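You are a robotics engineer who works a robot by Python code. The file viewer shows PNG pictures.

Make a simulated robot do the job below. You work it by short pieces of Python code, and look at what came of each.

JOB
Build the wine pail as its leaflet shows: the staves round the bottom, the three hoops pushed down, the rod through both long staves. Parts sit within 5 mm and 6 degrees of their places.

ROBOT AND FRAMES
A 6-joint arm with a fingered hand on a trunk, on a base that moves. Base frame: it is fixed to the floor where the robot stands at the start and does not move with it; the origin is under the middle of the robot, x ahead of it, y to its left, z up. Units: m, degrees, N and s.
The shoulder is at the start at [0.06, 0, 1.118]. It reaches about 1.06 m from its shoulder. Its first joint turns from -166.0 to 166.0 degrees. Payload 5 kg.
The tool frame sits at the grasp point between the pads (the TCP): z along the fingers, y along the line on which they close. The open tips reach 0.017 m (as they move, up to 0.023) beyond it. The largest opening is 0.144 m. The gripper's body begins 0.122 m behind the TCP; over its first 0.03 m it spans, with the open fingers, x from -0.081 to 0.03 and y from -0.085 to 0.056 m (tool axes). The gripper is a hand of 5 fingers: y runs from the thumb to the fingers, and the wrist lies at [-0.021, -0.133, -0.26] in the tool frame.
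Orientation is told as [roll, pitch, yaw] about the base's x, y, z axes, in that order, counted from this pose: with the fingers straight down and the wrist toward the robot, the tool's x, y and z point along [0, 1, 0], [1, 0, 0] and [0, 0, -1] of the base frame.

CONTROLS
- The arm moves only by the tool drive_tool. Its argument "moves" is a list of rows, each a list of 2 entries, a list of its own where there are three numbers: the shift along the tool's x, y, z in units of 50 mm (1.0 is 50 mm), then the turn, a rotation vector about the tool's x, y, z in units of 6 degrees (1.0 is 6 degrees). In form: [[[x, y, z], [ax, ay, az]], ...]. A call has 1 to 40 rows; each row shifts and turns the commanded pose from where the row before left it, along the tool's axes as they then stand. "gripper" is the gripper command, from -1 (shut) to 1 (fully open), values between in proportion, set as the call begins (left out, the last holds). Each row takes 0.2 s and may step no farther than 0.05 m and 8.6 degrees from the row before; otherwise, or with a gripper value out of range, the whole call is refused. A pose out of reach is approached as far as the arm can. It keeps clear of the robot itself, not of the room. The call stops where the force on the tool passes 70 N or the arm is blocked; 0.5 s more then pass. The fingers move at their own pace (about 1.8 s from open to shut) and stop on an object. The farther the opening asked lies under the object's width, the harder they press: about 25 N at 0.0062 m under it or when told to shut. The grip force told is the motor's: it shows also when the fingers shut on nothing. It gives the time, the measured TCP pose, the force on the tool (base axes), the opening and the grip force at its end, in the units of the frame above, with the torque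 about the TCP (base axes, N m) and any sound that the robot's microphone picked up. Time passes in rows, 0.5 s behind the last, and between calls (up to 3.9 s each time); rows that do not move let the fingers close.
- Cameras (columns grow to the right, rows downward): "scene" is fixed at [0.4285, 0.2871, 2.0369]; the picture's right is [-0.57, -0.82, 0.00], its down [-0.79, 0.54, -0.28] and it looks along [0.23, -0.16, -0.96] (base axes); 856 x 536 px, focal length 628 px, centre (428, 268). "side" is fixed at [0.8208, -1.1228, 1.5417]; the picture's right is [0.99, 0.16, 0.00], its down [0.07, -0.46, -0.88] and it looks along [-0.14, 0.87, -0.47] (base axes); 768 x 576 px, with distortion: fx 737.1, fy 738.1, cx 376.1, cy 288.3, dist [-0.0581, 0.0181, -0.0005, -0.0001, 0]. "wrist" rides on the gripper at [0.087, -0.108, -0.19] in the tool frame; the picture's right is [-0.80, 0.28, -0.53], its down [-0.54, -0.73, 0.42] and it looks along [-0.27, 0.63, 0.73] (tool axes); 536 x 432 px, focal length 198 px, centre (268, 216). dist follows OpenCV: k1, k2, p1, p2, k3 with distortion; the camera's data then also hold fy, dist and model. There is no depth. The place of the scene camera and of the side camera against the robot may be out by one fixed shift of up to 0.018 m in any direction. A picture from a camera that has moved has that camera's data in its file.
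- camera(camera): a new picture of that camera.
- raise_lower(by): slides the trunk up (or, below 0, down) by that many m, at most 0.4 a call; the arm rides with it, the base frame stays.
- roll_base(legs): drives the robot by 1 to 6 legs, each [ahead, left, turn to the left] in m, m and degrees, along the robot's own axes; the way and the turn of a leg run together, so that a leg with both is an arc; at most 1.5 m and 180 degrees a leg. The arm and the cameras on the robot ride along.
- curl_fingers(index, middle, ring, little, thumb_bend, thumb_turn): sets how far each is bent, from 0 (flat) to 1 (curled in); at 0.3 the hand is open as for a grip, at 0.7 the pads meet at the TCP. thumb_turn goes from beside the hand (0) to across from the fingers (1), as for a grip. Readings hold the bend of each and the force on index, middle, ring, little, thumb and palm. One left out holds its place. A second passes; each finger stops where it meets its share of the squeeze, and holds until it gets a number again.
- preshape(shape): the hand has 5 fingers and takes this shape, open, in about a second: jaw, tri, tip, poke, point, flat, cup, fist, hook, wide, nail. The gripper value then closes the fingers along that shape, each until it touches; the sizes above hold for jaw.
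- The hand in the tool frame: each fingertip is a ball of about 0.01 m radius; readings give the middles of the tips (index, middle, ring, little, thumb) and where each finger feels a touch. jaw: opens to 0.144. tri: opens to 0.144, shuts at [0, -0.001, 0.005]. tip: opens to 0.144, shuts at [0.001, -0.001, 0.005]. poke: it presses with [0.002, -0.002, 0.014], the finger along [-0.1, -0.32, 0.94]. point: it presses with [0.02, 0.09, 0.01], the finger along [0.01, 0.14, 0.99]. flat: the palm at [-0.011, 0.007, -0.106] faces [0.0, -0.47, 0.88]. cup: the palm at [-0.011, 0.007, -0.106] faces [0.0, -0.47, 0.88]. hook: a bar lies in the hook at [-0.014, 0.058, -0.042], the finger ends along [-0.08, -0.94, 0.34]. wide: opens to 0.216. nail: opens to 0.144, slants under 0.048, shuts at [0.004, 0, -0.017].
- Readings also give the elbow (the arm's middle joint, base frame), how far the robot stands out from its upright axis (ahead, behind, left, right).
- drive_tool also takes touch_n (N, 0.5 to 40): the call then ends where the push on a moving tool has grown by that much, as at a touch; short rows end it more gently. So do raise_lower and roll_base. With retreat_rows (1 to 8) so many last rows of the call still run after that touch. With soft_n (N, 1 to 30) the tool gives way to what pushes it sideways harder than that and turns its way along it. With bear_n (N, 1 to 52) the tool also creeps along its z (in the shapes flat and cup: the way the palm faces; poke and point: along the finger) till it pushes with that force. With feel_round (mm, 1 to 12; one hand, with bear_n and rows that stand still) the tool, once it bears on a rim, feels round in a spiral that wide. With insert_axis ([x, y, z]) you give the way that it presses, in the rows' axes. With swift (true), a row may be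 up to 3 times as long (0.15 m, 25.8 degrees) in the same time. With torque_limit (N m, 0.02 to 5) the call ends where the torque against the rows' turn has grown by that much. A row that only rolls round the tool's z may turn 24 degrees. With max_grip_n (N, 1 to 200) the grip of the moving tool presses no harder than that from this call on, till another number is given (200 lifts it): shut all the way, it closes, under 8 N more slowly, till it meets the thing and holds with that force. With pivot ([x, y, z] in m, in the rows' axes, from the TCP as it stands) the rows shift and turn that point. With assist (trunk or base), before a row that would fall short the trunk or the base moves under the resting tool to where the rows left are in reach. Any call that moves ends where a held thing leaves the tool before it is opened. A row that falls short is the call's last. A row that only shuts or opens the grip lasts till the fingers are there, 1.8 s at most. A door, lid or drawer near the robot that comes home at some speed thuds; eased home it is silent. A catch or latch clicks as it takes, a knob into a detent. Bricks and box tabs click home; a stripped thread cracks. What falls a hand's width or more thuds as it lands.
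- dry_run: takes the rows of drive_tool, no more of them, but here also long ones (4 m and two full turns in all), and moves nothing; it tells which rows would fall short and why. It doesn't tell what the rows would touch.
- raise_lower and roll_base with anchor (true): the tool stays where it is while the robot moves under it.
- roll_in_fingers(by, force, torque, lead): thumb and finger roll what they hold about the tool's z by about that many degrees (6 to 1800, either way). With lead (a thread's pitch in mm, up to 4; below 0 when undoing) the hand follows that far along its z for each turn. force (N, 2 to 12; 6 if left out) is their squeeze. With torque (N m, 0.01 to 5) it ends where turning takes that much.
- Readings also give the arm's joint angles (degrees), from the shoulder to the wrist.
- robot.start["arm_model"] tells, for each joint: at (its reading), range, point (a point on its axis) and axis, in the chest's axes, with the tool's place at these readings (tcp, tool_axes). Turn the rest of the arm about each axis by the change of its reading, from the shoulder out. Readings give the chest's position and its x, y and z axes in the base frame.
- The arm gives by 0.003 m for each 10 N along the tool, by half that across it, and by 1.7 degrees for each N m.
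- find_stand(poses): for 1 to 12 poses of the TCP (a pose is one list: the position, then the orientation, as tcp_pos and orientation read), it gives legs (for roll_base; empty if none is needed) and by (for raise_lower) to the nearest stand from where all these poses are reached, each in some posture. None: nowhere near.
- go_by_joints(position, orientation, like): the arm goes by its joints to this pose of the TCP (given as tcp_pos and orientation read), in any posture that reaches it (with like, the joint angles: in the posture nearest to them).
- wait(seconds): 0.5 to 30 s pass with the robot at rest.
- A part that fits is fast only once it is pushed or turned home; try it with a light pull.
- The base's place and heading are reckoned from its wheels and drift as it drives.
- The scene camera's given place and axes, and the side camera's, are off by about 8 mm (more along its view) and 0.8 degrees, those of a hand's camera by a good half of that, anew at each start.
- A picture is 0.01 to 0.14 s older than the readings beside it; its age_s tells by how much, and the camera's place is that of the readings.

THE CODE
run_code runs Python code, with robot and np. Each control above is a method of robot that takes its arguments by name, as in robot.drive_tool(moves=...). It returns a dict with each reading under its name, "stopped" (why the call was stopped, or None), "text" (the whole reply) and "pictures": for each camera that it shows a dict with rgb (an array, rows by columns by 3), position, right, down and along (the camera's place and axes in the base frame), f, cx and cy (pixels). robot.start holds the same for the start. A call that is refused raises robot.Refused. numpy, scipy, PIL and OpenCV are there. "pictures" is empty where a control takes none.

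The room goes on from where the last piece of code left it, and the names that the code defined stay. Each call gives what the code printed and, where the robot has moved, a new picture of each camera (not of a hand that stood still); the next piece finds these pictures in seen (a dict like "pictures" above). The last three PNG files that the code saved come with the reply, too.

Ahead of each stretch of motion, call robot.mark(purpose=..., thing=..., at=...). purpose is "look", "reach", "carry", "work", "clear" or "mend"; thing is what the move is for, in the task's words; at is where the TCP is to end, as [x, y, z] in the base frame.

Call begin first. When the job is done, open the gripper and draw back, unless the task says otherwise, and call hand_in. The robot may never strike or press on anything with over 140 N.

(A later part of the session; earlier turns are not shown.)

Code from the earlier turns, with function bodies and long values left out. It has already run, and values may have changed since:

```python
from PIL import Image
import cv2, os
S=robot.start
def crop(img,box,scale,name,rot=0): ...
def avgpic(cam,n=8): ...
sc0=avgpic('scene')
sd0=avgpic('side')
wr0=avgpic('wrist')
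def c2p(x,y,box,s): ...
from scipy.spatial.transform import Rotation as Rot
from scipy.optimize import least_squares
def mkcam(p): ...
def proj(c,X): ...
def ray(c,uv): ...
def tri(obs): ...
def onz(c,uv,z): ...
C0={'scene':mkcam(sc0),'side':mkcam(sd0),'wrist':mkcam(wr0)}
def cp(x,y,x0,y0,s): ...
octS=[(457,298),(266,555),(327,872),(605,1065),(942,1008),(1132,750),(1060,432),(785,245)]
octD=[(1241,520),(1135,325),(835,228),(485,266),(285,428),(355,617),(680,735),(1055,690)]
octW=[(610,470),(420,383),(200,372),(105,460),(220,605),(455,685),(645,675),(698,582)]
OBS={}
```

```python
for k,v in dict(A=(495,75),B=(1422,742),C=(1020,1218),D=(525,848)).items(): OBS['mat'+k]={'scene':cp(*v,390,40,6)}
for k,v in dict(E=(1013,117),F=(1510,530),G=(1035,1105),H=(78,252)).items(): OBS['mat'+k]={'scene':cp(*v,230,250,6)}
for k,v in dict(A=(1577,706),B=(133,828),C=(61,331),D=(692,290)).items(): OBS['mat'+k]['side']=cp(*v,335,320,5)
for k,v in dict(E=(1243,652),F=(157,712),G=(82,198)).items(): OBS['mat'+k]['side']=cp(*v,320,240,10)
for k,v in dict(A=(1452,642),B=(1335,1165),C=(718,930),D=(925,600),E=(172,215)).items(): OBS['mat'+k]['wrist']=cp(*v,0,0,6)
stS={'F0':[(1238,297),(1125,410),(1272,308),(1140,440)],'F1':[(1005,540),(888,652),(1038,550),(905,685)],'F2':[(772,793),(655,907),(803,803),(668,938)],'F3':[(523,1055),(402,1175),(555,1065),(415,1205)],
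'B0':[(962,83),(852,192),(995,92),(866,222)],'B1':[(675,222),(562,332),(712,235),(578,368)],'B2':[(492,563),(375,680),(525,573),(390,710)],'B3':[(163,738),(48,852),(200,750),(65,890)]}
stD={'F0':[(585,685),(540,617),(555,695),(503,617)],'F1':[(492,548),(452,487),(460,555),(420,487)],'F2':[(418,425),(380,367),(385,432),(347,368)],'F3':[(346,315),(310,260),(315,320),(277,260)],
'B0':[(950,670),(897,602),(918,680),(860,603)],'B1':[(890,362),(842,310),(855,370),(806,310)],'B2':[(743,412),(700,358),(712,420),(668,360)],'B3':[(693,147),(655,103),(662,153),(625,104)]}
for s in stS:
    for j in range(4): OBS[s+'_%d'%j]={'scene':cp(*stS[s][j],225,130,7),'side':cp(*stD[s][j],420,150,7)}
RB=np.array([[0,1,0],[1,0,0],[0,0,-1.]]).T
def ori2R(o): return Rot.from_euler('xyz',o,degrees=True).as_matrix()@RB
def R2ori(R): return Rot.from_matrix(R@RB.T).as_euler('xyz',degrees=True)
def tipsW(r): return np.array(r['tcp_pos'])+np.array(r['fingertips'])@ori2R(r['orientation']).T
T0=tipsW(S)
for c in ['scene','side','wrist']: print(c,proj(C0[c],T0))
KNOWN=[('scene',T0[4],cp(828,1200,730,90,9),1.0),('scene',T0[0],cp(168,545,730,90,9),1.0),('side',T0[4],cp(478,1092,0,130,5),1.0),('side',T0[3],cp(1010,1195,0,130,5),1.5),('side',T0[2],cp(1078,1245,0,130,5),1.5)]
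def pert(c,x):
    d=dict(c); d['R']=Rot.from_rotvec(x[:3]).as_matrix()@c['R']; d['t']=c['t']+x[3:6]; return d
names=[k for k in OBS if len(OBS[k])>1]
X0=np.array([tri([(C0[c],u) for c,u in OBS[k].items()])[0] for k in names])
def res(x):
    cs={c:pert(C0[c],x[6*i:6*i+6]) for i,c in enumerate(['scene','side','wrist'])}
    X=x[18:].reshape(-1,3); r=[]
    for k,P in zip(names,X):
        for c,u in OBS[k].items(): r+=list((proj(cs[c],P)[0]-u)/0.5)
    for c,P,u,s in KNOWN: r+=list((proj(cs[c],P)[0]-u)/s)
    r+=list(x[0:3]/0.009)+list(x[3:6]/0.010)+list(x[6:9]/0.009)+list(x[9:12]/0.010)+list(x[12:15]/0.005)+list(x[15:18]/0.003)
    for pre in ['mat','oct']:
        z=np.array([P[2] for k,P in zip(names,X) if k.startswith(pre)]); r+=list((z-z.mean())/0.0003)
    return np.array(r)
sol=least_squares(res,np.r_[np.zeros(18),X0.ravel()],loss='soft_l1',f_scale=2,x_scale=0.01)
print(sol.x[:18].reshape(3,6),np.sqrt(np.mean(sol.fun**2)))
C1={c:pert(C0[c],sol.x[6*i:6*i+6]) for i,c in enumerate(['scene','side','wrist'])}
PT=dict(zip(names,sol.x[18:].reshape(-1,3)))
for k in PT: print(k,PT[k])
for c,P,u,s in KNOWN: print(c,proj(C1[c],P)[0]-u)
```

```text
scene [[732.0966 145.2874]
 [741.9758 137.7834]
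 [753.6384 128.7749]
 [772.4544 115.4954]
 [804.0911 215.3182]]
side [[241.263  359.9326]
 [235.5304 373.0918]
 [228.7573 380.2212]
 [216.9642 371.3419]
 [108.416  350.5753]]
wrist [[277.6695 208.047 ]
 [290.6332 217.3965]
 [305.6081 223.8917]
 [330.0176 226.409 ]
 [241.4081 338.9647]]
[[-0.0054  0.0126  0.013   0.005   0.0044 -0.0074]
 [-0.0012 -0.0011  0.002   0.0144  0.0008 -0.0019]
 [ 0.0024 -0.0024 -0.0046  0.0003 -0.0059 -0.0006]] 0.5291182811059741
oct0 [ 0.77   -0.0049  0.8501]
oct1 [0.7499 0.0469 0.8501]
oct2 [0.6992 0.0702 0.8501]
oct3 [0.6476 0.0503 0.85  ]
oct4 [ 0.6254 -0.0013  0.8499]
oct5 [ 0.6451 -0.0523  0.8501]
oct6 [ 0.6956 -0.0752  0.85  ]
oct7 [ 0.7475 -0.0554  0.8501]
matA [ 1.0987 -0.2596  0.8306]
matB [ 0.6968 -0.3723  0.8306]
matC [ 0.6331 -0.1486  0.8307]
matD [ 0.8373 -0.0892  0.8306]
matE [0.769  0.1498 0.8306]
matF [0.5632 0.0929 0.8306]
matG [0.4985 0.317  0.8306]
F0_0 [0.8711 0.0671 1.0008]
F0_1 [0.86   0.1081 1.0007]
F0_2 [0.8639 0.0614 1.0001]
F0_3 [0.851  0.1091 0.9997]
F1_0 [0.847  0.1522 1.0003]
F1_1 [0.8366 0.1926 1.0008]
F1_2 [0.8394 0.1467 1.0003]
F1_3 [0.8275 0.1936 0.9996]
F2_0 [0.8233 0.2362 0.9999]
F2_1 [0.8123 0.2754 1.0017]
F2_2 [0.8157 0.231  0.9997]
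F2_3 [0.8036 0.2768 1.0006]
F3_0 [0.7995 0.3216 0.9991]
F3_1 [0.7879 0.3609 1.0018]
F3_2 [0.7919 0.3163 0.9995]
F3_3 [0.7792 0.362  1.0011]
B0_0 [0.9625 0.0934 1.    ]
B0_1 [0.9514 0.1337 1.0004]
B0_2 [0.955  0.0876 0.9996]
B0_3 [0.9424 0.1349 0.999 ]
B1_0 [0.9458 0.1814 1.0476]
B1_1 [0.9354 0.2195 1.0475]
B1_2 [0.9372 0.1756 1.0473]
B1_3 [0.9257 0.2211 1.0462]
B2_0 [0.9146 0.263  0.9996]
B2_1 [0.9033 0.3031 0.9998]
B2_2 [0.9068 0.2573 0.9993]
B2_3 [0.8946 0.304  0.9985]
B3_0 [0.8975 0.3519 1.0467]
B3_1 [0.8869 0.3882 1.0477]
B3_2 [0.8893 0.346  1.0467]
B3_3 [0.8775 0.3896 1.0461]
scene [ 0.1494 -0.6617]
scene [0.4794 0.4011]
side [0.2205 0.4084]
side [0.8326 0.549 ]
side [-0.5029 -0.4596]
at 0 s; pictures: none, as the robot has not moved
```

```python
from PIL import ImageDraw
def overlay(img,cam,box,s,lines,name,pts=None,w=1):
    im=Image.fromarray(img).crop(box); im=im.resize((int(im.width*s),int(im.height*s)),Image.BICUBIC)
    d=ImageDraw.Draw(im)
    for L,col in lines:
        uv=(proj(cam,np.array(L))-np.array(box[:2]))*s
        d.line([tuple(p) for p in uv],fill=col,width=w)
    for P,col in (pts or []):
        for u,v in (proj(cam,np.array(P))-np.array(box[:2]))*s:
            d.ellipse([u-3,v-3,u+3,v+3],outline=col)
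    if name: im.save(name)
    return im
def circ(c,r,z,n=73,a0=0,a1=360):
    a=np.radians(np.linspace(a0,a1,n)); return np.c_[c[0]+r*np.cos(a),c[1]+r*np.sin(a),np.full(n,z)]
def fitcirc(obs,x0,fix={}):
    # obs: list (cam,uv); params cx,cy,r,z
    def f(x):
        x=x.copy()
        for i,v in fix.items(): x[i]=v
        r=[]
        for c,uv in obs:
            q=proj(c,circ(x[:2],x[2],x[3],721)); i=np.argmin(np.linalg.norm(q-uv,axis=1)); i=min(i,719)
            t=q[i+1]-q[i]; t/=np.linalg.norm(t); r.append(t[0]*(uv-q[i])[1]-t[1]*(uv-q[i])[0])
        return r
    s=least_squares(f,x0,x_scale=0.001,diff_step=1e-4); return s.x,np.round(s.fun,2)
sc,sd=C1['scene'],C1['side']
ringS=[(690,160),(172,660),(410,1070),(690,1158),(1215,660),(1100,365),(280,370),(1080,1000),(222,870)]
ringD=[(780,800),(1260,652),(1335,500),(180,460),(720,183),(450,740),(1100,748),(1150,275),(300,300)]
print('ring top',fitcirc([(sc,cp(*p,425,200,12)) for p in ringS]+[(sd,cp(*p,335,295,12)) for p in ringD],np.array([0.6975,-0.003,0.087,0.85])))
ringDb=[(780,968),(400,900),(1150,895),(215,735),(1290,760)]
print('ring bottom',fitcirc([(sc,cp(*p,425,200,12)) for p in [(690,1203),(400,1112),(950,1138)]]+[(sd,cp(*p,335,295,12)) for p in ringDb],np.array([0.6975,-0.003,0.087,0.822])))
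print('mat under', onz(sd,cp(133,857,335,320,5),0.822), onz(sd,cp(1577,735,335,320,5),0.822))
for nm,pp in [('B',(133,857)),('A',(1575,735))]:
    d=ray(sd,cp(*pp,335,320,5)); P=PT['mat'+nm]; t=(P[:2]-sd['t'][:2])@d[:2]/(d[:2]@d[:2]); print(sd['t']+t*d)
# hoops (top rim)
hR=fitcirc([(sc,cp(*p,390,40,6)) for p in [(965,460),(1197,670),(975,878),(733,660),(1130,525),(800,520),(1140,815)]]+[(sd,cp(*p,335,320,5)) for p in [(540,375),(570,713),(290,530),(826,560),(390,668),(750,665),(720,418),(370,420)]],np.array([0.77,-0.26,0.078,0.847]))
hS=fitcirc([(sc,cp(*p,390,40,6)) for p in [(280,594),(485,790),(280,967),(77,780),(430,655),(140,655)]]+[(sd,cp(*p,335,320,5)) for p in [(870,60),(910,279),(686,160),(1092,180),(760,245),(1040,245),(1040,110)]],np.array([0.9,-0.02,0.07,0.847]))
hL=fitcirc([(sc,cp(*p,230,250,6)) for p in [(935,305),(1172,530),(935,775),(705,540),(740,420),(1110,375),(1100,705),(770,705)]]+[(sd,cp(*p,320,240,10)) for p in [(760,158),(790,478),(415,310),(1128,320),(480,405),(1030,212),(465,222)]],np.array([0.66,0.22,0.075,0.847]))
print('right',hR,'\nfar',hS,'\nleft',hL)
print('rod',tri([(sc,cp(416,537,390,40,6)),(sd,cp(1055,368,335,320,5))]),tri([(sc,cp(724,262,390,40,6)),(sd,cp(1182,693,335,320,5))]))
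for k,a,b in [('B1',(685,360),(794,420)),('B3',(185,872),(611,203))]:
    print(k,'hole',tri([(sc,cp(*a,225,130,7)),(sd,cp(*b,420,150,7))]))
```

```text
ring top (array([ 0.6975, -0.0024,  0.0859,  0.8488]), array([ 0.36, -0.07, -0.16,  0.02, -0.09, -0.4 , -1.1 , -0.23,  0.19,  0.37,  0.21,  0.12,  0.19,  0.63, -0.33,  0.52,  0.2 ,  0.1 ]))
ring bottom (array([ 0.6971, -0.0017,  0.0847,  0.8175]), array([ 0.15, -0.28,  0.56, -0.31,  0.08,  0.5 , -0.51, -0.14]))
mat under [ 0.6971 -0.3747  0.822 ] [ 1.0995 -0.2623  0.822 ]
[ 0.6967 -0.3723  0.8197]
[ 1.0997 -0.2599  0.8199]
right (array([ 0.8028, -0.2499,  0.0791,  0.8494]), array([ 0.41,  0.02,  0.35,  0.88,  0.69,  0.04,  0.17, -0.1 , -0.05,  0.02, -0.04,  0.25, -1.16, -0.06, -1.07])) 
far (array([ 0.8994, -0.0294,  0.0695,  0.8489]), array([ 0.51,  0.08,  0.09,  0.5 ,  0.06, -0.56, -0.4 ,  0.3 , -0.42,  0.51,  0.58, -1.24, -0.04])) 
left (array([0.6608, 0.2472, 0.0745, 0.85  ]), array([-0.01, -0.14,  0.63, -0.47, -0.42,  0.1 ,  0.19, -0.03, -0.15,  0.21, -0.67,  0.71, -0.31,  0.1 ,  0.33]))
rod (array([ 0.9551, -0.1243,  0.8367]), [array([0.1, 0.2]), array([ 0.3, -0.1])]) (array([ 0.9844, -0.2794,  0.8377]), [array([0.1, 0.1]), array([ 0.2, -0.1])])
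B1 hole (array([0.924 , 0.1962, 1.024 ]), [array([-0.3, -0.3]), array([-0.4,  0.2])])
B3 hole (array([0.8756, 0.3656, 1.0233]), [array([-0.1, -0.1]), array([-0.1,  0. ])])
at 0 s; pictures: none, as the robot has not moved
```

```python
from scipy.spatial import ConvexHull
from scipy.ndimage import map_coordinates, gaussian_filter
def Rz(a): return Rot.from_euler('z',a,degrees=True).as_matrix()
def Ry(a): return Rot.from_euler('y',a,degrees=True).as_matrix()
def Rx(a): return Rot.from_euler('x',a,degrees=True).as_matrix()
# stave local frame: origin = middle of the inner (flat) face at the foot; +x inward (toward pail axis); z up (pail axis direction)
G=dict(a0=0.070,th=0.0135,al=6.0,gap=0.0004,Ls=0.170,Ll=0.217)
def stave_sec(h,g,n=9):
    a=g['a0']-h*np.tan(np.radians(g['al'])); R=a+g['th']; t=np.radians(22.5)
    w=a*np.tan(t)-g['gap']/np.cos(t); tm=t-g['gap']/R
    ang=np.linspace(tm,-tm,n)
    P=[[g['a0']-a,-w,h],[g['a0']-a,w,h]]+[[g['a0']-R*np.cos(q),R*np.sin(q),h] for q in ang]
    return np.array(P)
def stave_V(long,g=None):
    g=g or G
    return np.r_[stave_sec(0,g),stave_sec(g['Ll'] if long else g['Ls'],g)]
def boxV(c,R,h):
    return np.array([c+R@(np.array([i,j,k])*h) for i in(-1,1) for j in(-1,1) for k in(-1,1)])
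def occluded(cam,P,hulls,eps=0.002):
    occ=np.zeros(len(P),bool); D=P-cam['t']; L=np.linalg.norm(D,axis=1); D=D/L[:,None]
    for eq in hulls:
        n=eq[:,:3]; num=-(n@cam['t']+eq[:,3]-0.0015); den=D@n.T
        with np.errstate(all='ignore'):
            t=num[None,:]/den
        tin=np.where(den<0,t,-np.inf).max(1); tout=np.where(den>0,t,np.inf).min(1)
        occ|=(tin<tout)&(tin<L-eps)&(tout>0)
    return occ
def silh_samples(cam,V,step=2.0,margin=2.0):
    uv=proj(cam,V); h=ConvexHull(uv).vertices; out=[]
    for i,j in zip(h,np.roll(h,-1)):
        L=np.linalg.norm(uv[j]-uv[i]); m=min(margin,L*0.5)
        n=max(1,int((L-2*m)/step))
        if L<1.5: continue
        for t in (np.linspace(m/L,1-m/L,n) if n>1 else [0.5]): out.append((i,j,t))
    return out
def edge_search(imf,uv,nrm,rng=3.0,sign=None,wch=None):
    s=np.arange(-rng-1,rng+1.01,0.25)
    pts=uv[:,None,:]+s[None,:,None]*nrm[:,None,:]
    tg=np.c_[-nrm[:,1],nrm[:,0]]
    prof=0
    for o in(-0.7,0,0.7):
        q=pts+o*tg[:,None,:]
        prof=prof+np.stack([map_coordinates(imf[...,c],[q[...,1]-0.5,q[...,0]-0.5],order=1,mode='nearest') for c in range(imf.shape[2])],-1)/3
    g=(prof[:,4:]-prof[:,:-4]); s2=s[2:-2]
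    if sign is None: m=np.linalg.norm(g,axis=2)
    else: m=sign*(g@np.array(wch if wch is not None else [1,0.5,-0.3]))
    m=np.maximum(m,0)
    i=m.argmax(1); off=np.zeros(len(uv)); mag=m[np.arange(len(uv)),i]
    for k in range(len(uv)):
        a,b=max(0,i[k]-4),min(len(s2),i[k]+5); w=np.maximum(m[k,a:b]-0.5*mag[k],0)
        off[k]=(w*s2[a:b]).sum()/max(w.sum(),1e-9)
        if i[k]==0 or i[k]==len(s2)-1: mag[k]=0
    return off,mag
SN=['F0','F1','F2','F3','B0','B1','B2','B3']; LONG={k:k in('B1','B3') for k in SN}
ZM=0.8306
def rackpose(k,x): # x: footx, footy, z, yaw, pitch, roll
    return Rz(x[3])@Ry(x[4])@Rx(x[5]),np.array(x[:3])
RP={}
for k in SN:
    top=(PT[k+'_0']+PT[k+'_1'])/2; L=G['Ll'] if LONG[k] else G['Ls']
    f=top-Rz(15.7)@np.array([L*np.tan(np.radians(6)),0,L]); RP[k]=np.array([f[0],f[1],ZM,15.7,0,0])
def stW(k,x,g=None):
    R,t=rackpose(k,x); return stave_V(LONG[k],g)@R.T+t
def stlines(V,col):
    n=len(V)//2
    return [(np.r_[V[:n],V[:1]],col),(np.r_[V[n:],V[n:n+1]],col)]+[(V[[i,i+n]],col) for i in(0,1,2,n-1)]
L=sum([stlines(stW(k,RP[k]),'blue') for k in SN],[])
overlay(sc0['rgb'],sc,(225,130,445,350),7,L,'z1.png'); overlay(sd0['rgb'],sd,(420,150,580,390),7,L,'z2.png')
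print('rail',[tri([(sc,cp(*a,225,130,7)),(sd,cp(*b,420,150,7))]) for a,b in [((1398,527),(433,1238)),((1418,543),(400,1240)),((558,1445),(165,675)),((583,1465),(135,677)),((1148,335),(785,1217)),((1166,350),(753,1219)),((1087,283),(887,1215))]])
```

```text
rail [(array([0.8452, 0.0367, 0.8562]), [array([0.1, 0.1]), array([ 0.2, -0. ])]), (array([0.8373, 0.0346, 0.8562]), [array([0.3, 0.3]), array([ 0.5, -0.1])]), (array([0.7495, 0.3731, 0.8559]), [array([0., 0.]), array([ 0., -0.])]), (array([0.7406, 0.3702, 0.856 ]), [array([0.2, 0.2]), array([ 0.2, -0.1])]), (array([0.936 , 0.0638, 0.8554]), [array([0.2, 0.2]), array([ 0.3, -0.1])]), (array([0.9284, 0.0619, 0.8553]), [array([0.4, 0.5]), array([ 0.7, -0.2])]), (array([0.9615, 0.0695, 0.8546]), [array([-0.2, -0.2]), array([-0.3,  0.1])])]
at 0 s; pictures: z1.png, z2.png
```

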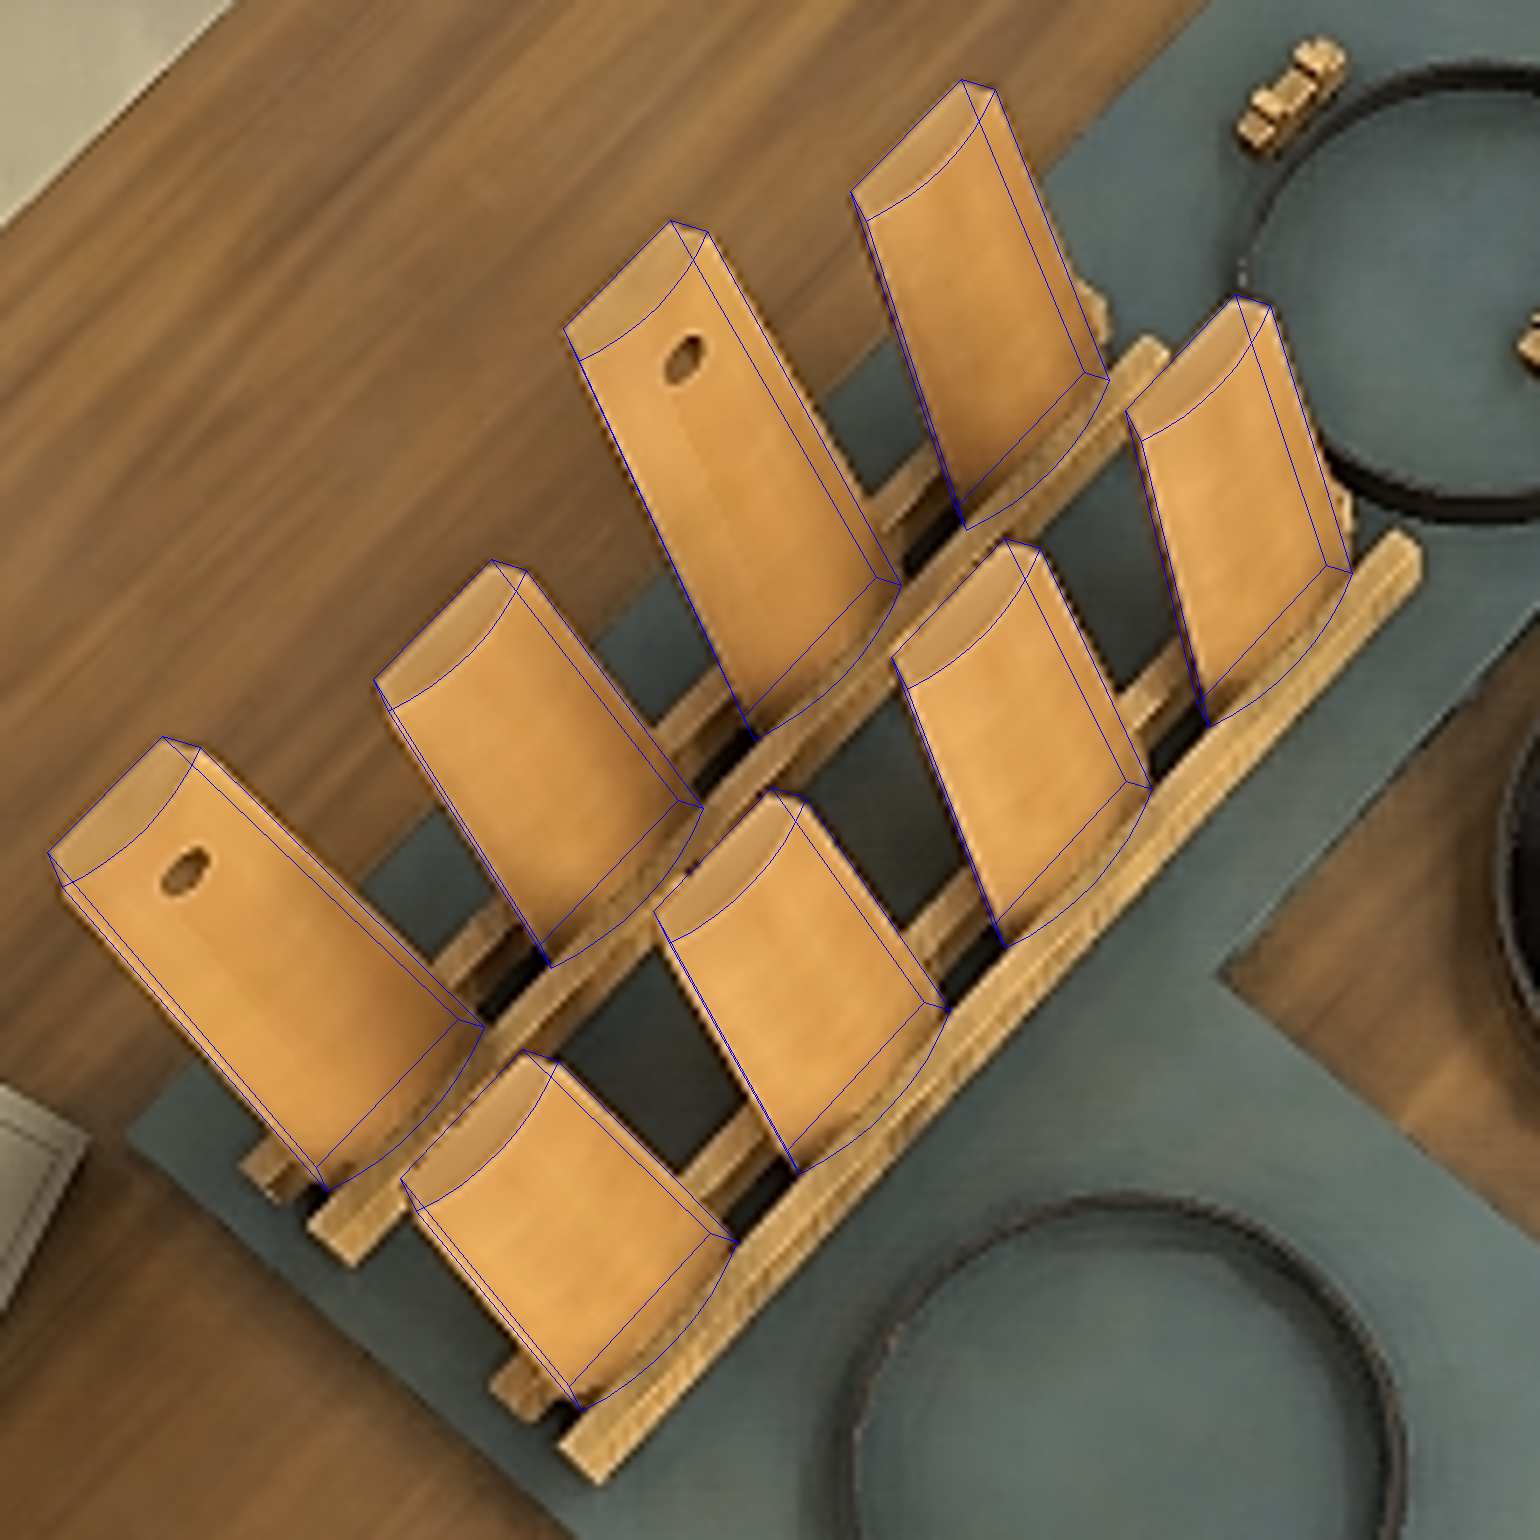

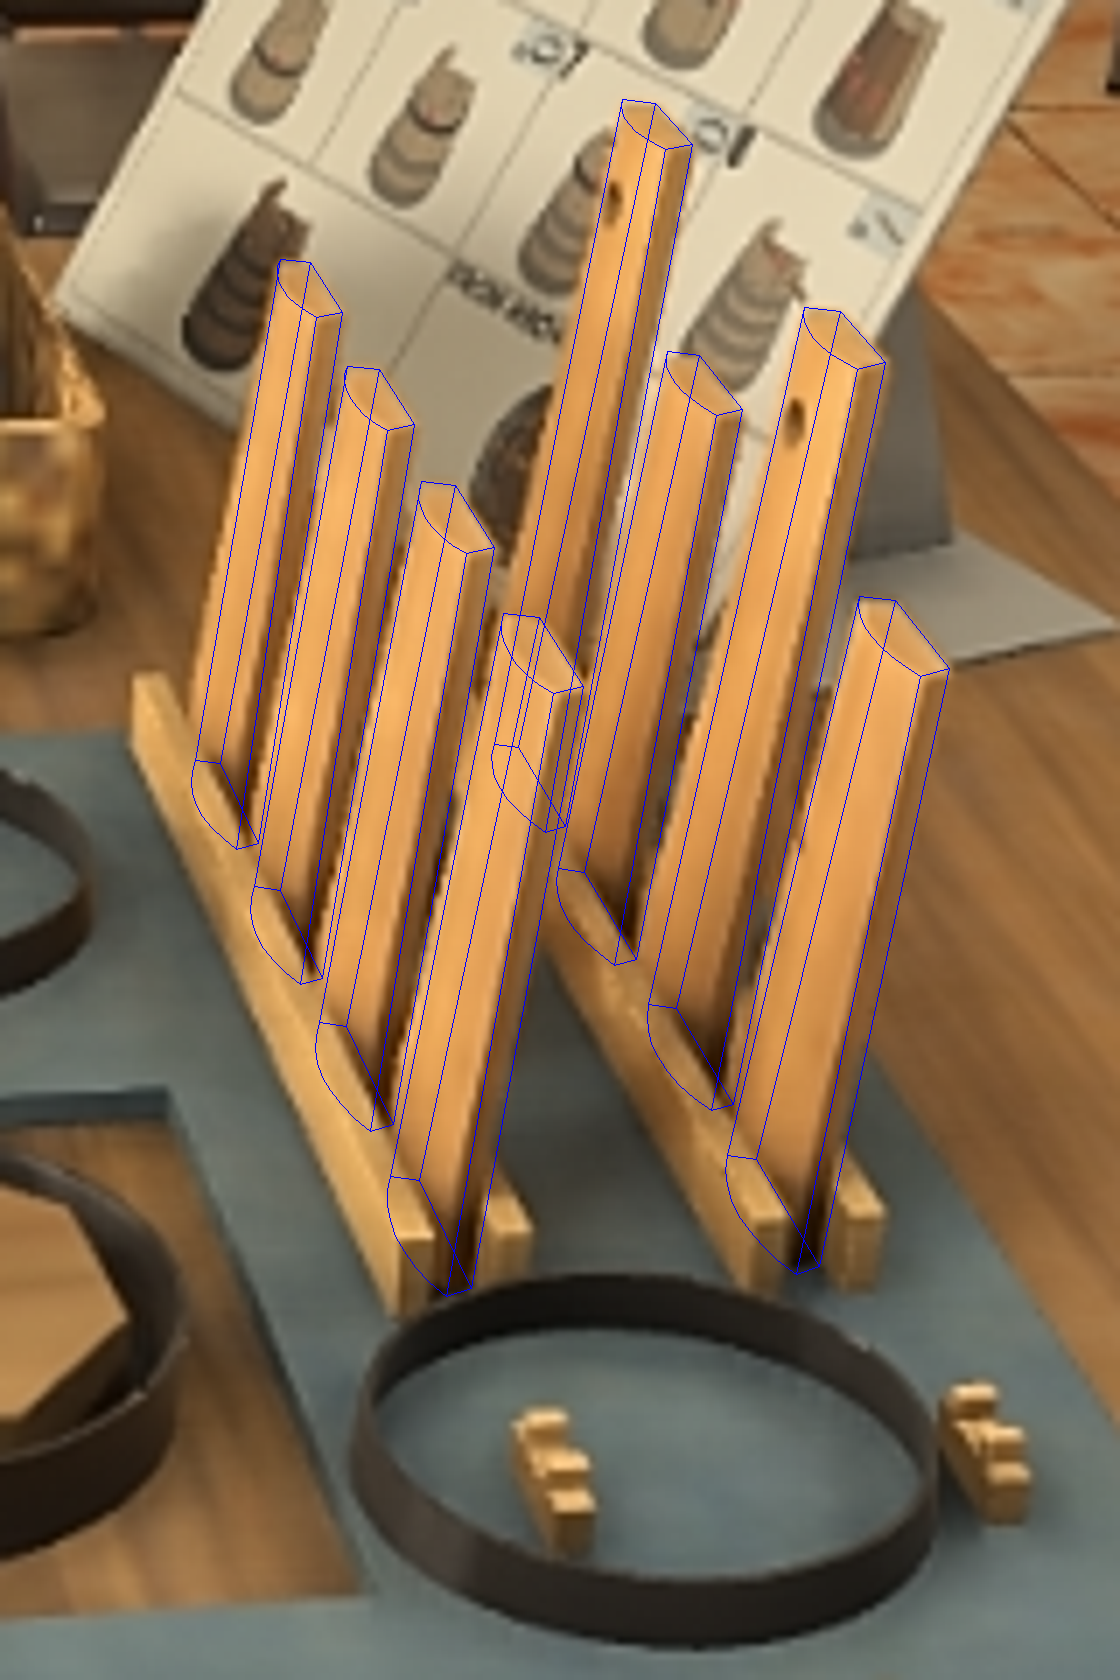

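```python
def fit_models(builder,x0,views,prior=None,iters=(3,2,1.5,1.5),extra_hulls=[],minmag=18,sign=-1,masks=None,verbose=False,wch=None):
    x=np.array(x0,float)
    for rng in iters:
        Vs=builder(x); hulls=[ConvexHull(V).equations for V in Vs]; data=[]
        for vi,(cam,imf) in enumerate(views):
            for m,V in enumerate(Vs):
                sm=silh_samples(cam,V)
                if not sm: continue
                I=np.array([s[0] for s in sm]);J=np.array([s[1] for s in sm]);T=np.array([s[2] for s in sm])
                P=V[I]*(1-T[:,None])+V[J]*T[:,None]; uv=proj(cam,P); tg=proj(cam,V[J])-proj(cam,V[I]); tg/=np.linalg.norm(tg,axis=1)[:,None]
                n=np.c_[tg[:,1],-tg[:,0]]; cen=proj(cam,V.mean(0))[0]; n*=np.sign(((uv-cen)*n).sum(1))[:,None]
                oth=[h for q,h in enumerate(hulls) if q!=m]+list(extra_hulls)
                ok=~occluded(cam,P,oth)
                # nothing wooden right behind the edge
                D=P-cam['t']; far=P+D*0.6+ (n[:,:1]*cam['R'][0]+n[:,1:]*cam['R'][1])*(1.5/cam['fx'])*np.linalg.norm(D,axis=1)[:,None]*1.6
                ok&=~occluded(cam,far,oth)
                ok&=(uv[:,0]>4)&(uv[:,1]>4)&(uv[:,0]<imf.shape[1]-4)&(uv[:,1]<imf.shape[0]-4)
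                if masks is not None and masks[vi] is not None: ok&=masks[vi](uv,P)
                off,mag=edge_search(imf,uv,n,rng,sign,wch); ok&=mag>minmag
                if ok.any(): data.append((vi,m,I[ok],J[ok],T[ok],(uv+off[:,None]*n)[ok],n[ok]))
        def f(x):
            Vs=builder(x); r=[]
            for vi,m,I,J,T,tgt,n in data:
                V=Vs[m]; r.append(((proj(views[vi][0],V[I]*(1-T[:,None])+V[J]*T[:,None])-tgt)*n).sum(1)/0.4)
            if prior: r.append(prior(x))
            return np.concatenate(r)
        s=least_squares(f,x,loss='soft_l1',x_scale='jac'); x=s.x
    if verbose: print('n',[sum(len(d[2]) for d in data if d[0]==v) for v in range(len(views))],'med px',np.median(abs(s.fun))*0.4)
    return x,s,data
def builder(x):
    g=dict(G,a0=x[0],th=x[1],al=x[2],Ls=x[3],Ll=x[4])
    return [stW(k,[x[7+2*i],x[8+2*i],ZM,x[5],x[6],0],g) for i,k in enumerate(SN)]
x0=np.r_[0.07,0.0135,6,0.17,0.217,15.7,0,np.concatenate([RP[k][:2] for k in SN])]
Rr=Rz(15.7)
rails=[ConvexHull(boxV(np.array([*c,0.843]),Rr,np.array([0.0045,0.176,0.013]))).equations for c in [(0.7932,0.2036),(0.884,0.2305),(0.8145,0.2096),(0.9055,0.2365)]]
views=[(sc,sc0['rgb'].astype(float)),(sd,sd0['rgb'].astype(float))]
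x,s,_=fit_models(builder,x0,views,extra_hulls=rails,verbose=True,wch=[1,0,-1])
print(x)
G.update(a0=x[0],th=x[1],al=x[2],Ls=x[3],Ll=x[4]); 
for i,k in enumerate(SN): RP[k]=np.array([x[7+2*i],x[8+2*i],ZM,x[5],x[6],0])
print(G)
for k in SN: print(k,RP[k], Rr.T@RP[k][:3])
print([ (k,(Rr.T@PT[k]).round(4)) for k in PT if k.startswith('mat')])
```

```text
n [236, 187] med px 0.08696732130724005
[ 0.0731  0.0139  6.4954  0.1691  0.2171 16.9254  1.4461  0.8441  0.0812  0.8203  0.1661  0.7957  0.251   0.7716  0.3356  0.9357  0.1073  0.9124  0.1924
  0.8864  0.2771  0.8638  0.362 ]
{'a0': np.float64(0.07308186003726933), 'th': np.float64(0.013923083747065483), 'al': np.float64(6.495411472918308), 'gap': 0.0004, 'Ls': np.float64(0.16909807671853022), 'Ll': np.float64(0.21714804343128363)}
F0 [ 0.8441  0.0812  0.8306 16.9254  1.4461  0.    ] [ 0.8345 -0.1503  0.8306]
F1 [ 0.8203  0.1661  0.8306 16.9254  1.4461  0.    ] [ 0.8346 -0.0621  0.8306]
F2 [ 0.7957  0.251   0.8306 16.9254  1.4461  0.    ] [0.8339 0.0263 0.8306]
F3 [ 0.7716  0.3356  0.8306 16.9254  1.4461  0.    ] [0.8337 0.1143 0.8306]
B0 [ 0.9357  0.1073  0.8306 16.9254  1.4461  0.    ] [ 0.9298 -0.1499  0.8306]
B1 [ 0.9124  0.1924  0.8306 16.9254  1.4461  0.    ] [ 0.9305 -0.0617  0.8306]
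B2 [ 0.8864  0.2771  0.8306 16.9254  1.4461  0.    ] [0.9283 0.0269 0.8306]
B3 [ 0.8638  0.362   0.8306 16.9254  1.4461  0.    ] [0.9296 0.1148 0.8306]
[('matA', array([ 0.9874, -0.5472,  0.8306])), ('matB', array([ 0.5701, -0.5469,  0.8306])), ('matC', array([ 0.5693, -0.3144,  0.8307])), ('matD', array([ 0.7819, -0.3125,  0.8306])), ('matE', array([ 0.7808, -0.0639,  0.8306])), ('matF', array([ 0.5673, -0.063 ,  0.8306])), ('matG', array([0.5657, 0.1703, 0.8306]))]
at 0 s; pictures: none, as the robot has not moved
```

```python
AM=S['arm_model']; JI=[0,1,3,4,5,6]
q0=np.array(AM['at']); AX=np.array(AM['axis']); PNT=np.array(AM['point']); RNG=np.array(AM['range'])
TA=np.array(AM['tool_axes']).T; u_,s_,v_=np.linalg.svd(TA); TA=u_@v_
def fk(q,pts=False):
    R=np.eye(3); t=np.zeros(3); P=[]
    for j in JI:
        P.append(R@PNT[j]+t)
        a=AX[j]/np.linalg.norm(AX[j]); Rj=Rot.from_rotvec(a*np.radians(q[j]-q0[j])).as_matrix()
        t=R@(PNT[j]-Rj@PNT[j])+t; R=R@Rj
    if pts: return P
    return R@np.array(AM['tcp'])+t,R@TA
def ik(p,R,qi,base):
    # base: x,y,heading,chest z
    Rb=Rz(base[2]); pc=Rb.T@(p-np.array([base[0],base[1],base[3]])); Rc=Rb.T@R
    def f(x):
        q=np.zeros(7); q[JI]=x; a,b=fk(q)
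        return np.r_[(a-pc)*1000,Rot.from_matrix(b@Rc.T).as_rotvec()*300]
    s=least_squares(f,np.array(qi)[JI]); q=np.zeros(7); q[JI]=s.x
    return q,np.linalg.norm(s.fun)
PC=np.array([0.6975,-0.0025]); PH0=21.1
def test(base):
    print('base',base)
    q=q0.copy()
    qs,e=ik(np.array([0.65,0,1.05]),ori2R([0,0,0]),[0,30,0,80,0,50,-90],base)
    for sgn in(1,-1):
        q=qs.copy()
        for k in range(0,16):
            yaw=PH0+sgn*15*k; p=np.r_[PC-0.058*np.array([np.cos(np.radians(yaw)),np.sin(np.radians(yaw))]),0.98]
            q,e=ik(p,ori2R([0,0,yaw]),q,base)
            if k%3==0: print(round(yaw),q.round(0),round(e,1))
    for k in ['F0','F3','B0','B3']:
        p=stW(k,RP[k])[11:].mean(0)+[0,0,0.03]; q,e=ik(p,ori2R([0,0,16]),qs,base); print(k,q.round(0),round(e,1))
test([0.17,0.05,0,1.117])
```

```text
base [0.17, 0.05, 0, 1.117]
21 [ 26.  -8.   0. 138.  41.  40. -97.] 0.0
66 [  30.   13.    0.  113.   20.   77. -140.] 0.0
111 [  22.   32.    0.   86.   -9.  109. -175.] 0.0
156 [  10.   42.    0.   70.  -39.  132. -215.] 0.0
201 [  -3.   38.    0.   76.  -56.  127. -242.] 0.0
246 [ -14.   23.    0.   99.  -59.  100. -253.] 0.0
21 [ 26.  -8.   0. 138.  41.  40. -97.] 0.0
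-24 [ -1. -16.   0. 145. -49.  25.  54.] 0.0
-69 [-17.   2.   0. 127. -64.  68.  95.] 0.0
-114 [-14.  23.   0.  99. -59. 100. 107.] 0.0
-159 [ -3.  38.   0.  76. -56. 127. 118.] 0.0
-204 [ 10.  42.   0.  70. -39. 132. 145.] 0.0
F0 [  3.  15.   0. 104.  16.  33. -45.] 0.0
F3 [-28.  12.   0. 107. -24.  30.  18.] 0.0
B0 [ -0.  29.   0.  84.   8.  38. -37.] 0.0
B3 [-26.  26.   0.  81. -21.  43.   5.] 0.0
at 0 s; pictures: none, as the robot has not moved
```

```python
Rt=ori2R(S['orientation']); pt=np.array(S['tcp_pos'])
def on_toolx(c,uv,x,Rt=Rt,pt=pt):
    o=Rt.T@(c['t']-pt); d=Rt.T@ray(c,uv); return o+d*(x-o[0])/d[0]
for nm,x,pp in [('mid',-0.014,[(930,725),(1140,960),(1165,1135),(1125,1220)]),('ring',-0.037,[(830,790),(1030,1005),(1090,1165),(1078,1245)]),('lit',-0.060,[(722,835),(868,1025),(952,1130),(1010,1195)]),('thumb',0.0,[(525,820),(490,1000),(478,1092)])]:
    P=np.array([on_toolx(sd,cp(*p,0,130,5),x) for p in pp]); print(nm,P,np.linalg.norm(np.diff(P,axis=0),axis=1))
print('cam',proj(sd,wr0['position']),cp(405,165,0,130,5))
crop(wr0['rgb'],(200,130,536,400),5,'z1.png')
print(proj(C1['wrist'],T0))
```

```text
mid [[-0.014   0.0531 -0.1148]
 [-0.014   0.0954 -0.06  ]
 [-0.014   0.0968 -0.0141]
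 [-0.014   0.0848  0.0106]] [0.0692 0.0459 0.0274]
ring [[-0.037   0.0392 -0.1097]
 [-0.037   0.0784 -0.0605]
 [-0.037   0.0878 -0.0201]
 [-0.037   0.0827  0.002 ]] [0.0629 0.0415 0.0226]
lit [[-0.06    0.0253 -0.11  ]
 [-0.06    0.0516 -0.0666]
 [-0.06    0.0674 -0.0419]
 [-0.06    0.0787 -0.0264]] [0.0507 0.0293 0.0191]
thumb [[ 0.     -0.0563 -0.0744]
 [ 0.     -0.0745 -0.0244]
 [ 0.     -0.0827  0.0023]] [0.0532 0.0279]
cam [[ 85.1125 170.1299]] [ 81. 163.]
[[274.0097 205.2126]
 [287.205  214.6429]
 [302.3313 221.1293]
 [326.7594 223.4305]
 [236.1678 336.4769]]
at 0 s; pictures: z1.png
```

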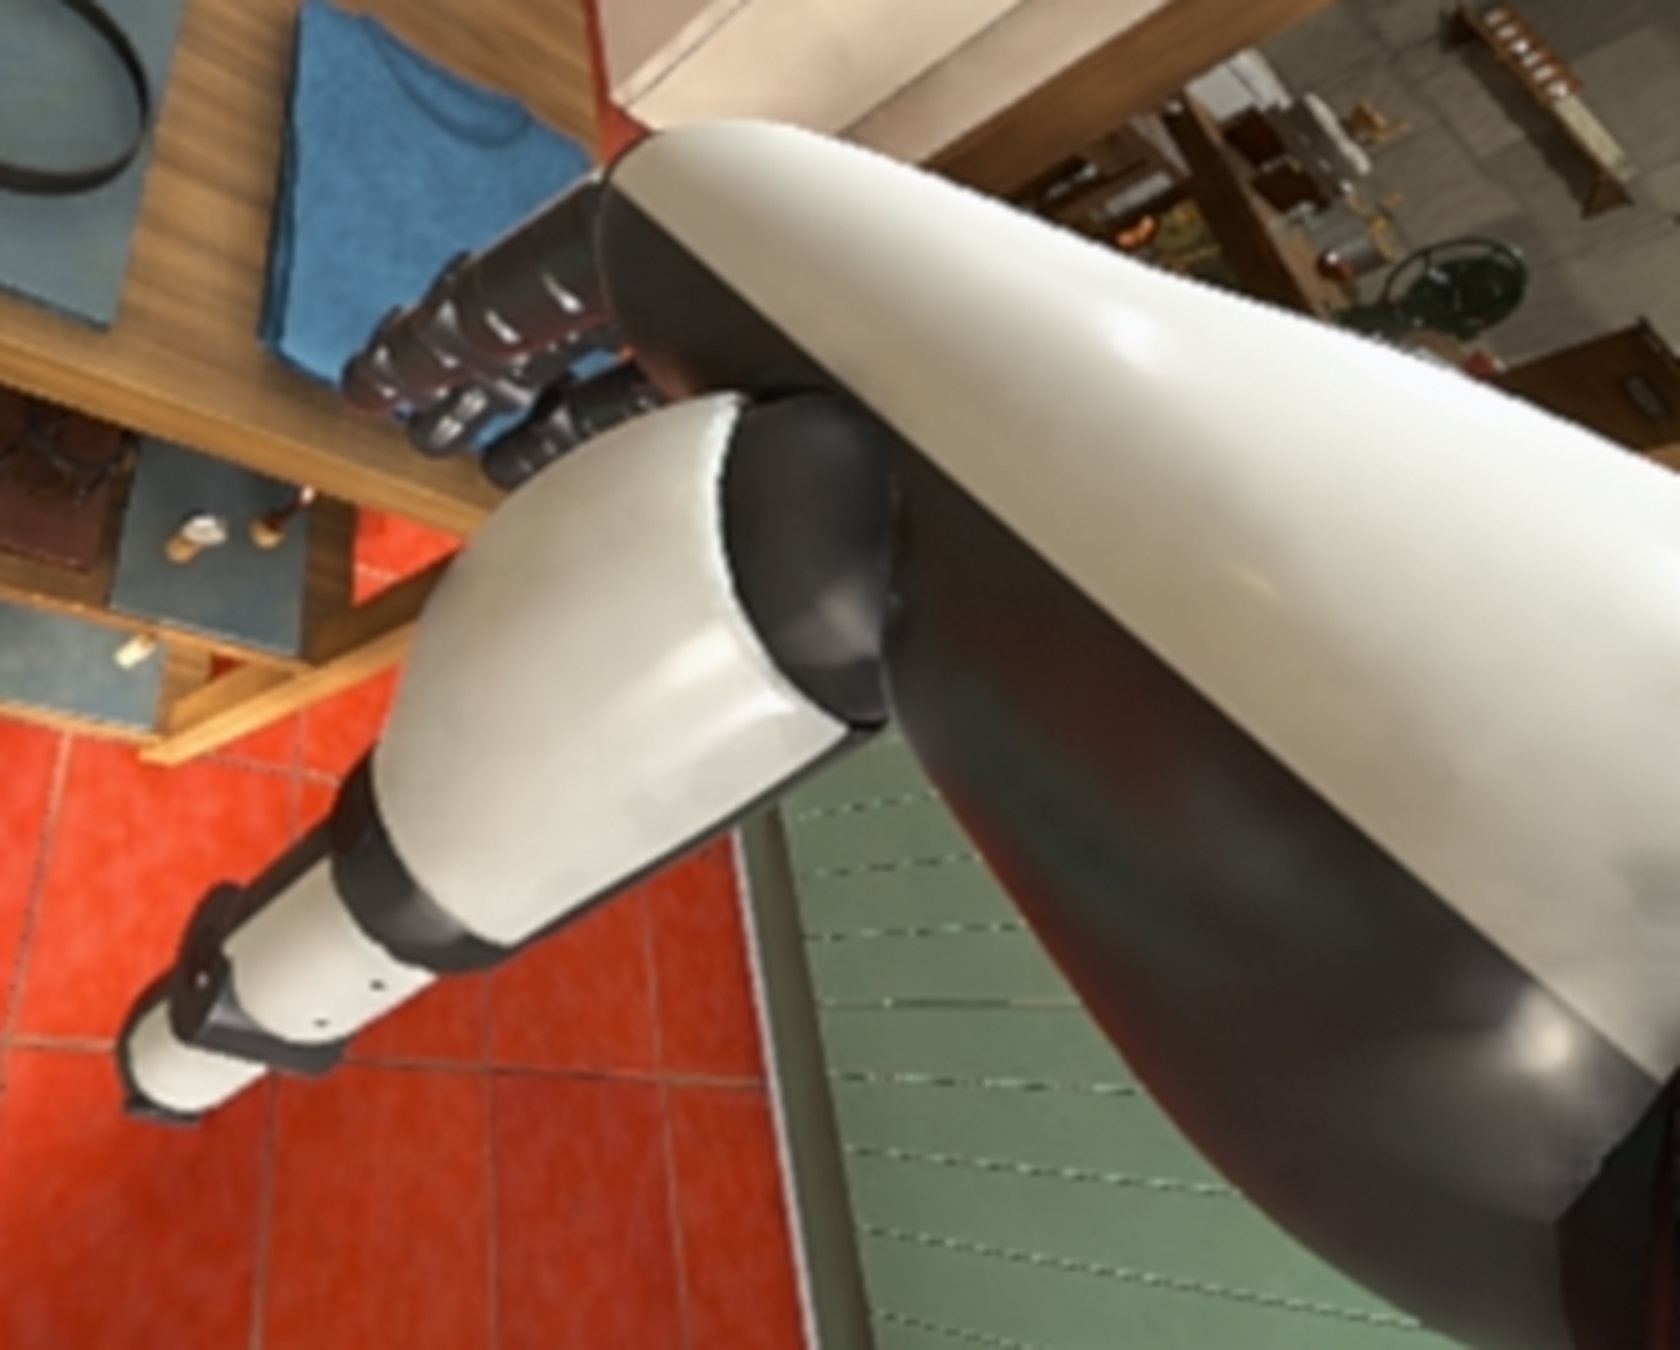

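```python
G.update(a0=0.0705,th=0.013,al=6.5,Ls=0.169,Ll=0.217)
ZF=0.824
def grasp_local(long,depth=None):
    # tool frame in the stave frame; TCP in mid thickness
    L=G['Ll'] if long else G['Ls']; d=depth if depth is not None else (0.035 if long else 0.011)
    h=L-d; p=np.array([h*np.tan(np.radians(G['al']))-G['th']/2,0,h])
    return Ry(G['al'])@RB,p
def slotpose(phi,dr=0,dz=0):
    R=Rz(phi+180); return R,np.r_[PC,ZF+dz]-R@np.array([G['a0']+dr,0,0])
def comp(A,B): return A[0]@B[0],A[0]@B[1]+A[1]
def inv(A): return A[0].T,-A[0].T@A[1]
def margin(q): return min(min(q[j]-RNG[j][0],RNG[j][1]-q[j]) for j in JI)
def evalbase(base,show=False):
    qs,e=ik(np.array([0.75,0.1,1.1]),ori2R([0,0,10]),[0,20,0,100,0,40,-30],base); out=[]
    for k in ['B0','B3','F3']:
        R,p=comp(rackpose(k,RP[k]),grasp_local(LONG[k]))
        for dp in([0,0,0],[-0.04,0,0.19]):
            q,e=ik(p+dp,R,qs,base); out.append((k,q,e))
    for seq in([201.1,246.1,291.1],[156.1,111.1,66.1,21.1,-23.9]):
        q=qs
        for ph in seq:
            R,p=comp(slotpose(ph),grasp_local(False)); q,e=ik(p,R,q,base); out.append((ph,q,e))
    if show:
        for o in out: print(o[0],o[1].round(0),round(o[2],1))
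    return min(margin(o[1]) for o in out),max(o[2] for o in out),min(o[1][3] for o in out),min(abs(o[1][5]) for o in out)
for bx in(0.15,0.18,0.2):
    for by in(-0.06,-0.02,0.03):
        print(bx,by,np.round(evalbase([bx,by,0,1.117]),1))
evalbase([0.18,-0.03,0,1.117],True)
print('leaflet',tri([(sc,cp(645,52,0,210,6)),(sd,cp(1285,392,420,85,8))]),onz(sc,cp(1425,495,0,210,6),0.82))
```

```text
0.15 -0.06 [ 9.   0.  31.7 31.6]
0.15 -0.02 [10.4  0.  44.4 34.6]
0.15 0.03 [ 5.4  0.  54.4 32.2]
0.18 -0.06 [ 7.2  0.  45.5 32. ]
0.18 -0.02 [ 6.7  0.  54.6 35.3]
0.18 0.03 [ 4.8  0.  62.9 32.8]
0.2 -0.06 [ 4.9  0.  52.1 32.6]
0.2 -0.02 [ 3.8  0.  60.1 36. ]
0.2 0.03 [ 2.8  0.  67.9 33.6]
B0 [ -8.  36.   0.  77.  -5.  46. -24.] 0.0
B0 [ -9.  24.   0.  67. -15.  71. -29.] 0.0
B3 [-32.  39.   0.  68. -24.  53.   6.] 0.0
B3 [-34.  32.   0.  53. -32.  81.  -5.] 0.0
F3 [-35.  24.   0.  94. -25.  41.  18.] 0.0
F3 [-37.  13.   0.  82. -30.  68.   6.] 0.0
201.1 [  9. -11.   0. 139.  23.  34. -64.] 0.0
246.1 [  18.    6.    0.  120.   19.   66. -123.] 0.0
291.1 [  12.   23.    0.   97.   -3.   95. -161.] 0.0
156.1 [-14. -13.   0. 140. -44.  38.  54.] 0.0
111.1 [-24.   4.   0. 123. -55.  71.  93.] 0.0
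66.1 [-20.  21.   0. 100. -52.  98. 111.] 0.0
21.1 [-10.  32.   0.  83. -45. 116. 131.] 0.0
-23.9 [  2.  33.   0.  82. -27. 115. 162.] 0.0
leaflet (array([1.0327, 0.5256, 1.0824]), [array([0.2, 0.2]), array([ 0.2, -0.1])]) [0.9103 0.4423 0.82  ]
at 0 s; pictures: none, as the robot has not moved
```

```python
LOG=[]
def show(r,keys=('stopped','clock','tcp_pos','orientation','contact_force','wrist_torque','gripper_width','finger_force','bend','finger forces','fingertips','joint angles')):
    global last
    last=r; LOG.append({k:v for k,v in r.items() if k!='pictures'})
    for k in keys: print(k,':',r.get(k))
    for k in r:
        if k not in S and k not in keys: print(k,':',r[k])
robot.mark(purpose='reach',thing='first long stave',at=[0.63,-0.47,1.065])
r=robot.roll_base(legs=[[0.16,-0.03,0]]); print(r['text'])
r=robot.preshape(shape='tri'); show(r)
```

```text
clock: 1.7
tcp_pos: [0.6283, -0.4699, 1.0654]
orientation: [0.1, 0.0, 0.0]
contact_force: [-0.1, 1.2, -0.7]
wrist_torque: [0.01, 0.04, -0.02]
gripper_width: 0.1437
finger_force: 0.1
shape: jaw
bend: [0.3, 0.3, 0.3, 0.3, 0.3, 0.97]
finger forces: [0.0, 0.1, 0.0, 0.0, 0.0, 0.0]
fingertips: [[0.0096, 0.0812, 0.0048], [-0.0154, 0.0824, 0.0064], [-0.0389, 0.083, 0.0], [-0.0612, 0.0801, -0.0267], [0.0001, -0.0826, 0.0029]]
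joint angles: [59.2, 17.2, 0.0, 94.7, 22.2, 63.6, -96.1]
elbow: [0.2953, -0.1485, 1.443]
trunk travel left (down, up): [-0.527, 0.063]
robot x, y, heading: [0.159, -0.0263, -0.2]
stands out: [0.577, 0.319, 0.319, 0.53]
chest position: [0.162, -0.0303, 1.1168]
chest axes: [[1.0, -0.0001, -0.0007], [0.0001, 1.0, 0.0009], [0.0007, -0.0009, 1.0]]
stopped : None
clock : 2.6
tcp_pos : [0.628, -0.4701, 1.0658]
orientation : [0.1, 0.0, -0.1]
contact_force : [0.7, -0.1, 0.5]
wrist_torque : [-0.03, 0.0, 0.0]
gripper_width : 0.1423
finger_force : 0.1
bend : [0.31, 0.3, 0.94, 0.93, 0.31, 0.97]
finger forces : [0.0, 0.0, 0.1, 0.1, 0.1, 0.1]
fingertips : [[0.0125, 0.0806, 0.0051], [-0.0129, 0.0823, 0.006], [-0.0358, -0.0096, -0.0748], [-0.0515, -0.0129, -0.0814], [0.0001, -0.0826, 0.0029]]
joint angles : [59.2, 17.1, 0.0, 94.8, 22.3, 63.5, -96.1]
at 3 s; pictures: scene, wrist, side
```

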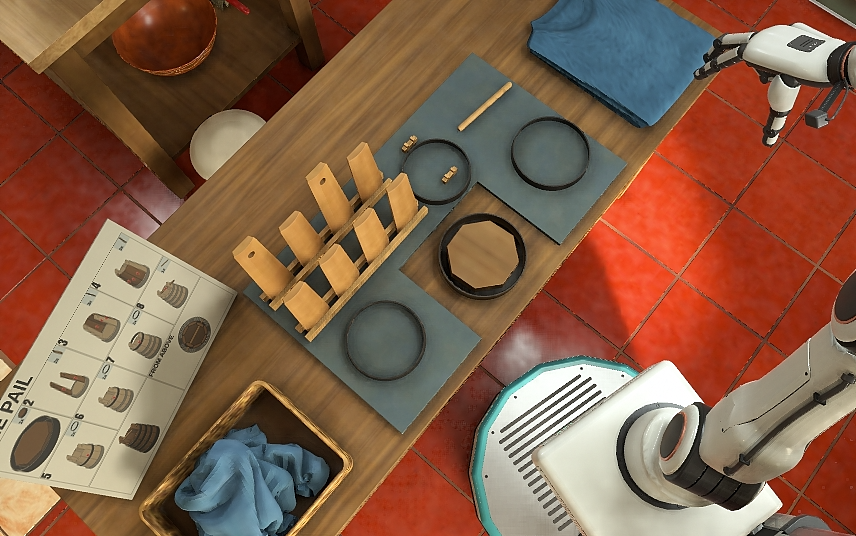

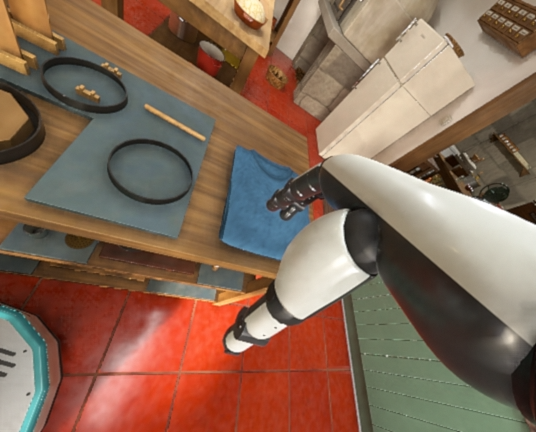

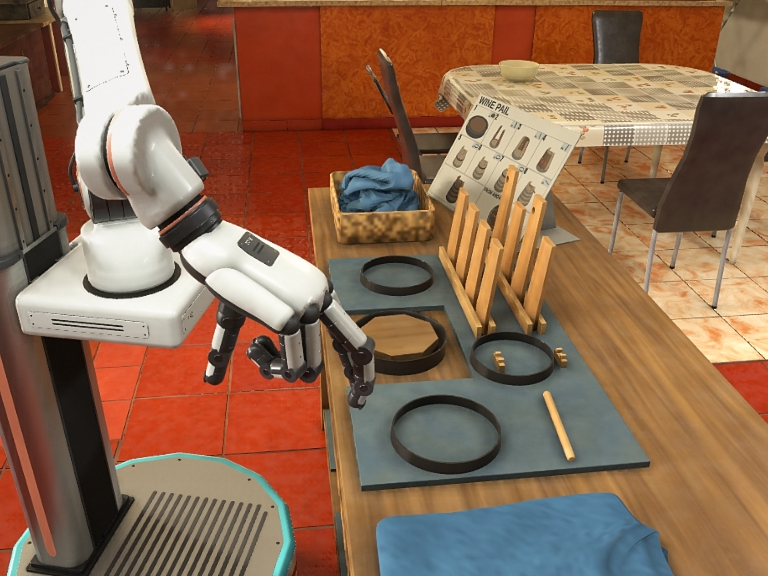

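```python
R1=last
sc1=avgpic('scene',6); sd1=avgpic('side',6); wr1=avgpic('wrist',6)
crop(sd1['rgb'],(190,250,390,420),8,'z1.png')
crop(sc1['rgb'],(680,15,856,160),9,'z2.png')
crop(wr1['rgb'],(0,0,260,260),6,'z3.png')
print(proj(sc,tipsW(R1)),proj(sd,tipsW(R1)))
```

```text
[[699.1515  75.7802]
 [709.2846  68.459 ]
 [778.6274  72.8615]
 [789.4602  67.2389]
 [768.3466 140.6819]] [[357.1676 384.1467]
 [354.4638 398.4436]
 [261.2994 338.8067]
 [253.0569 341.1024]
 [213.6079 374.9205]]
at 3 s; pictures: z1.png, z2.png, z3.png
```

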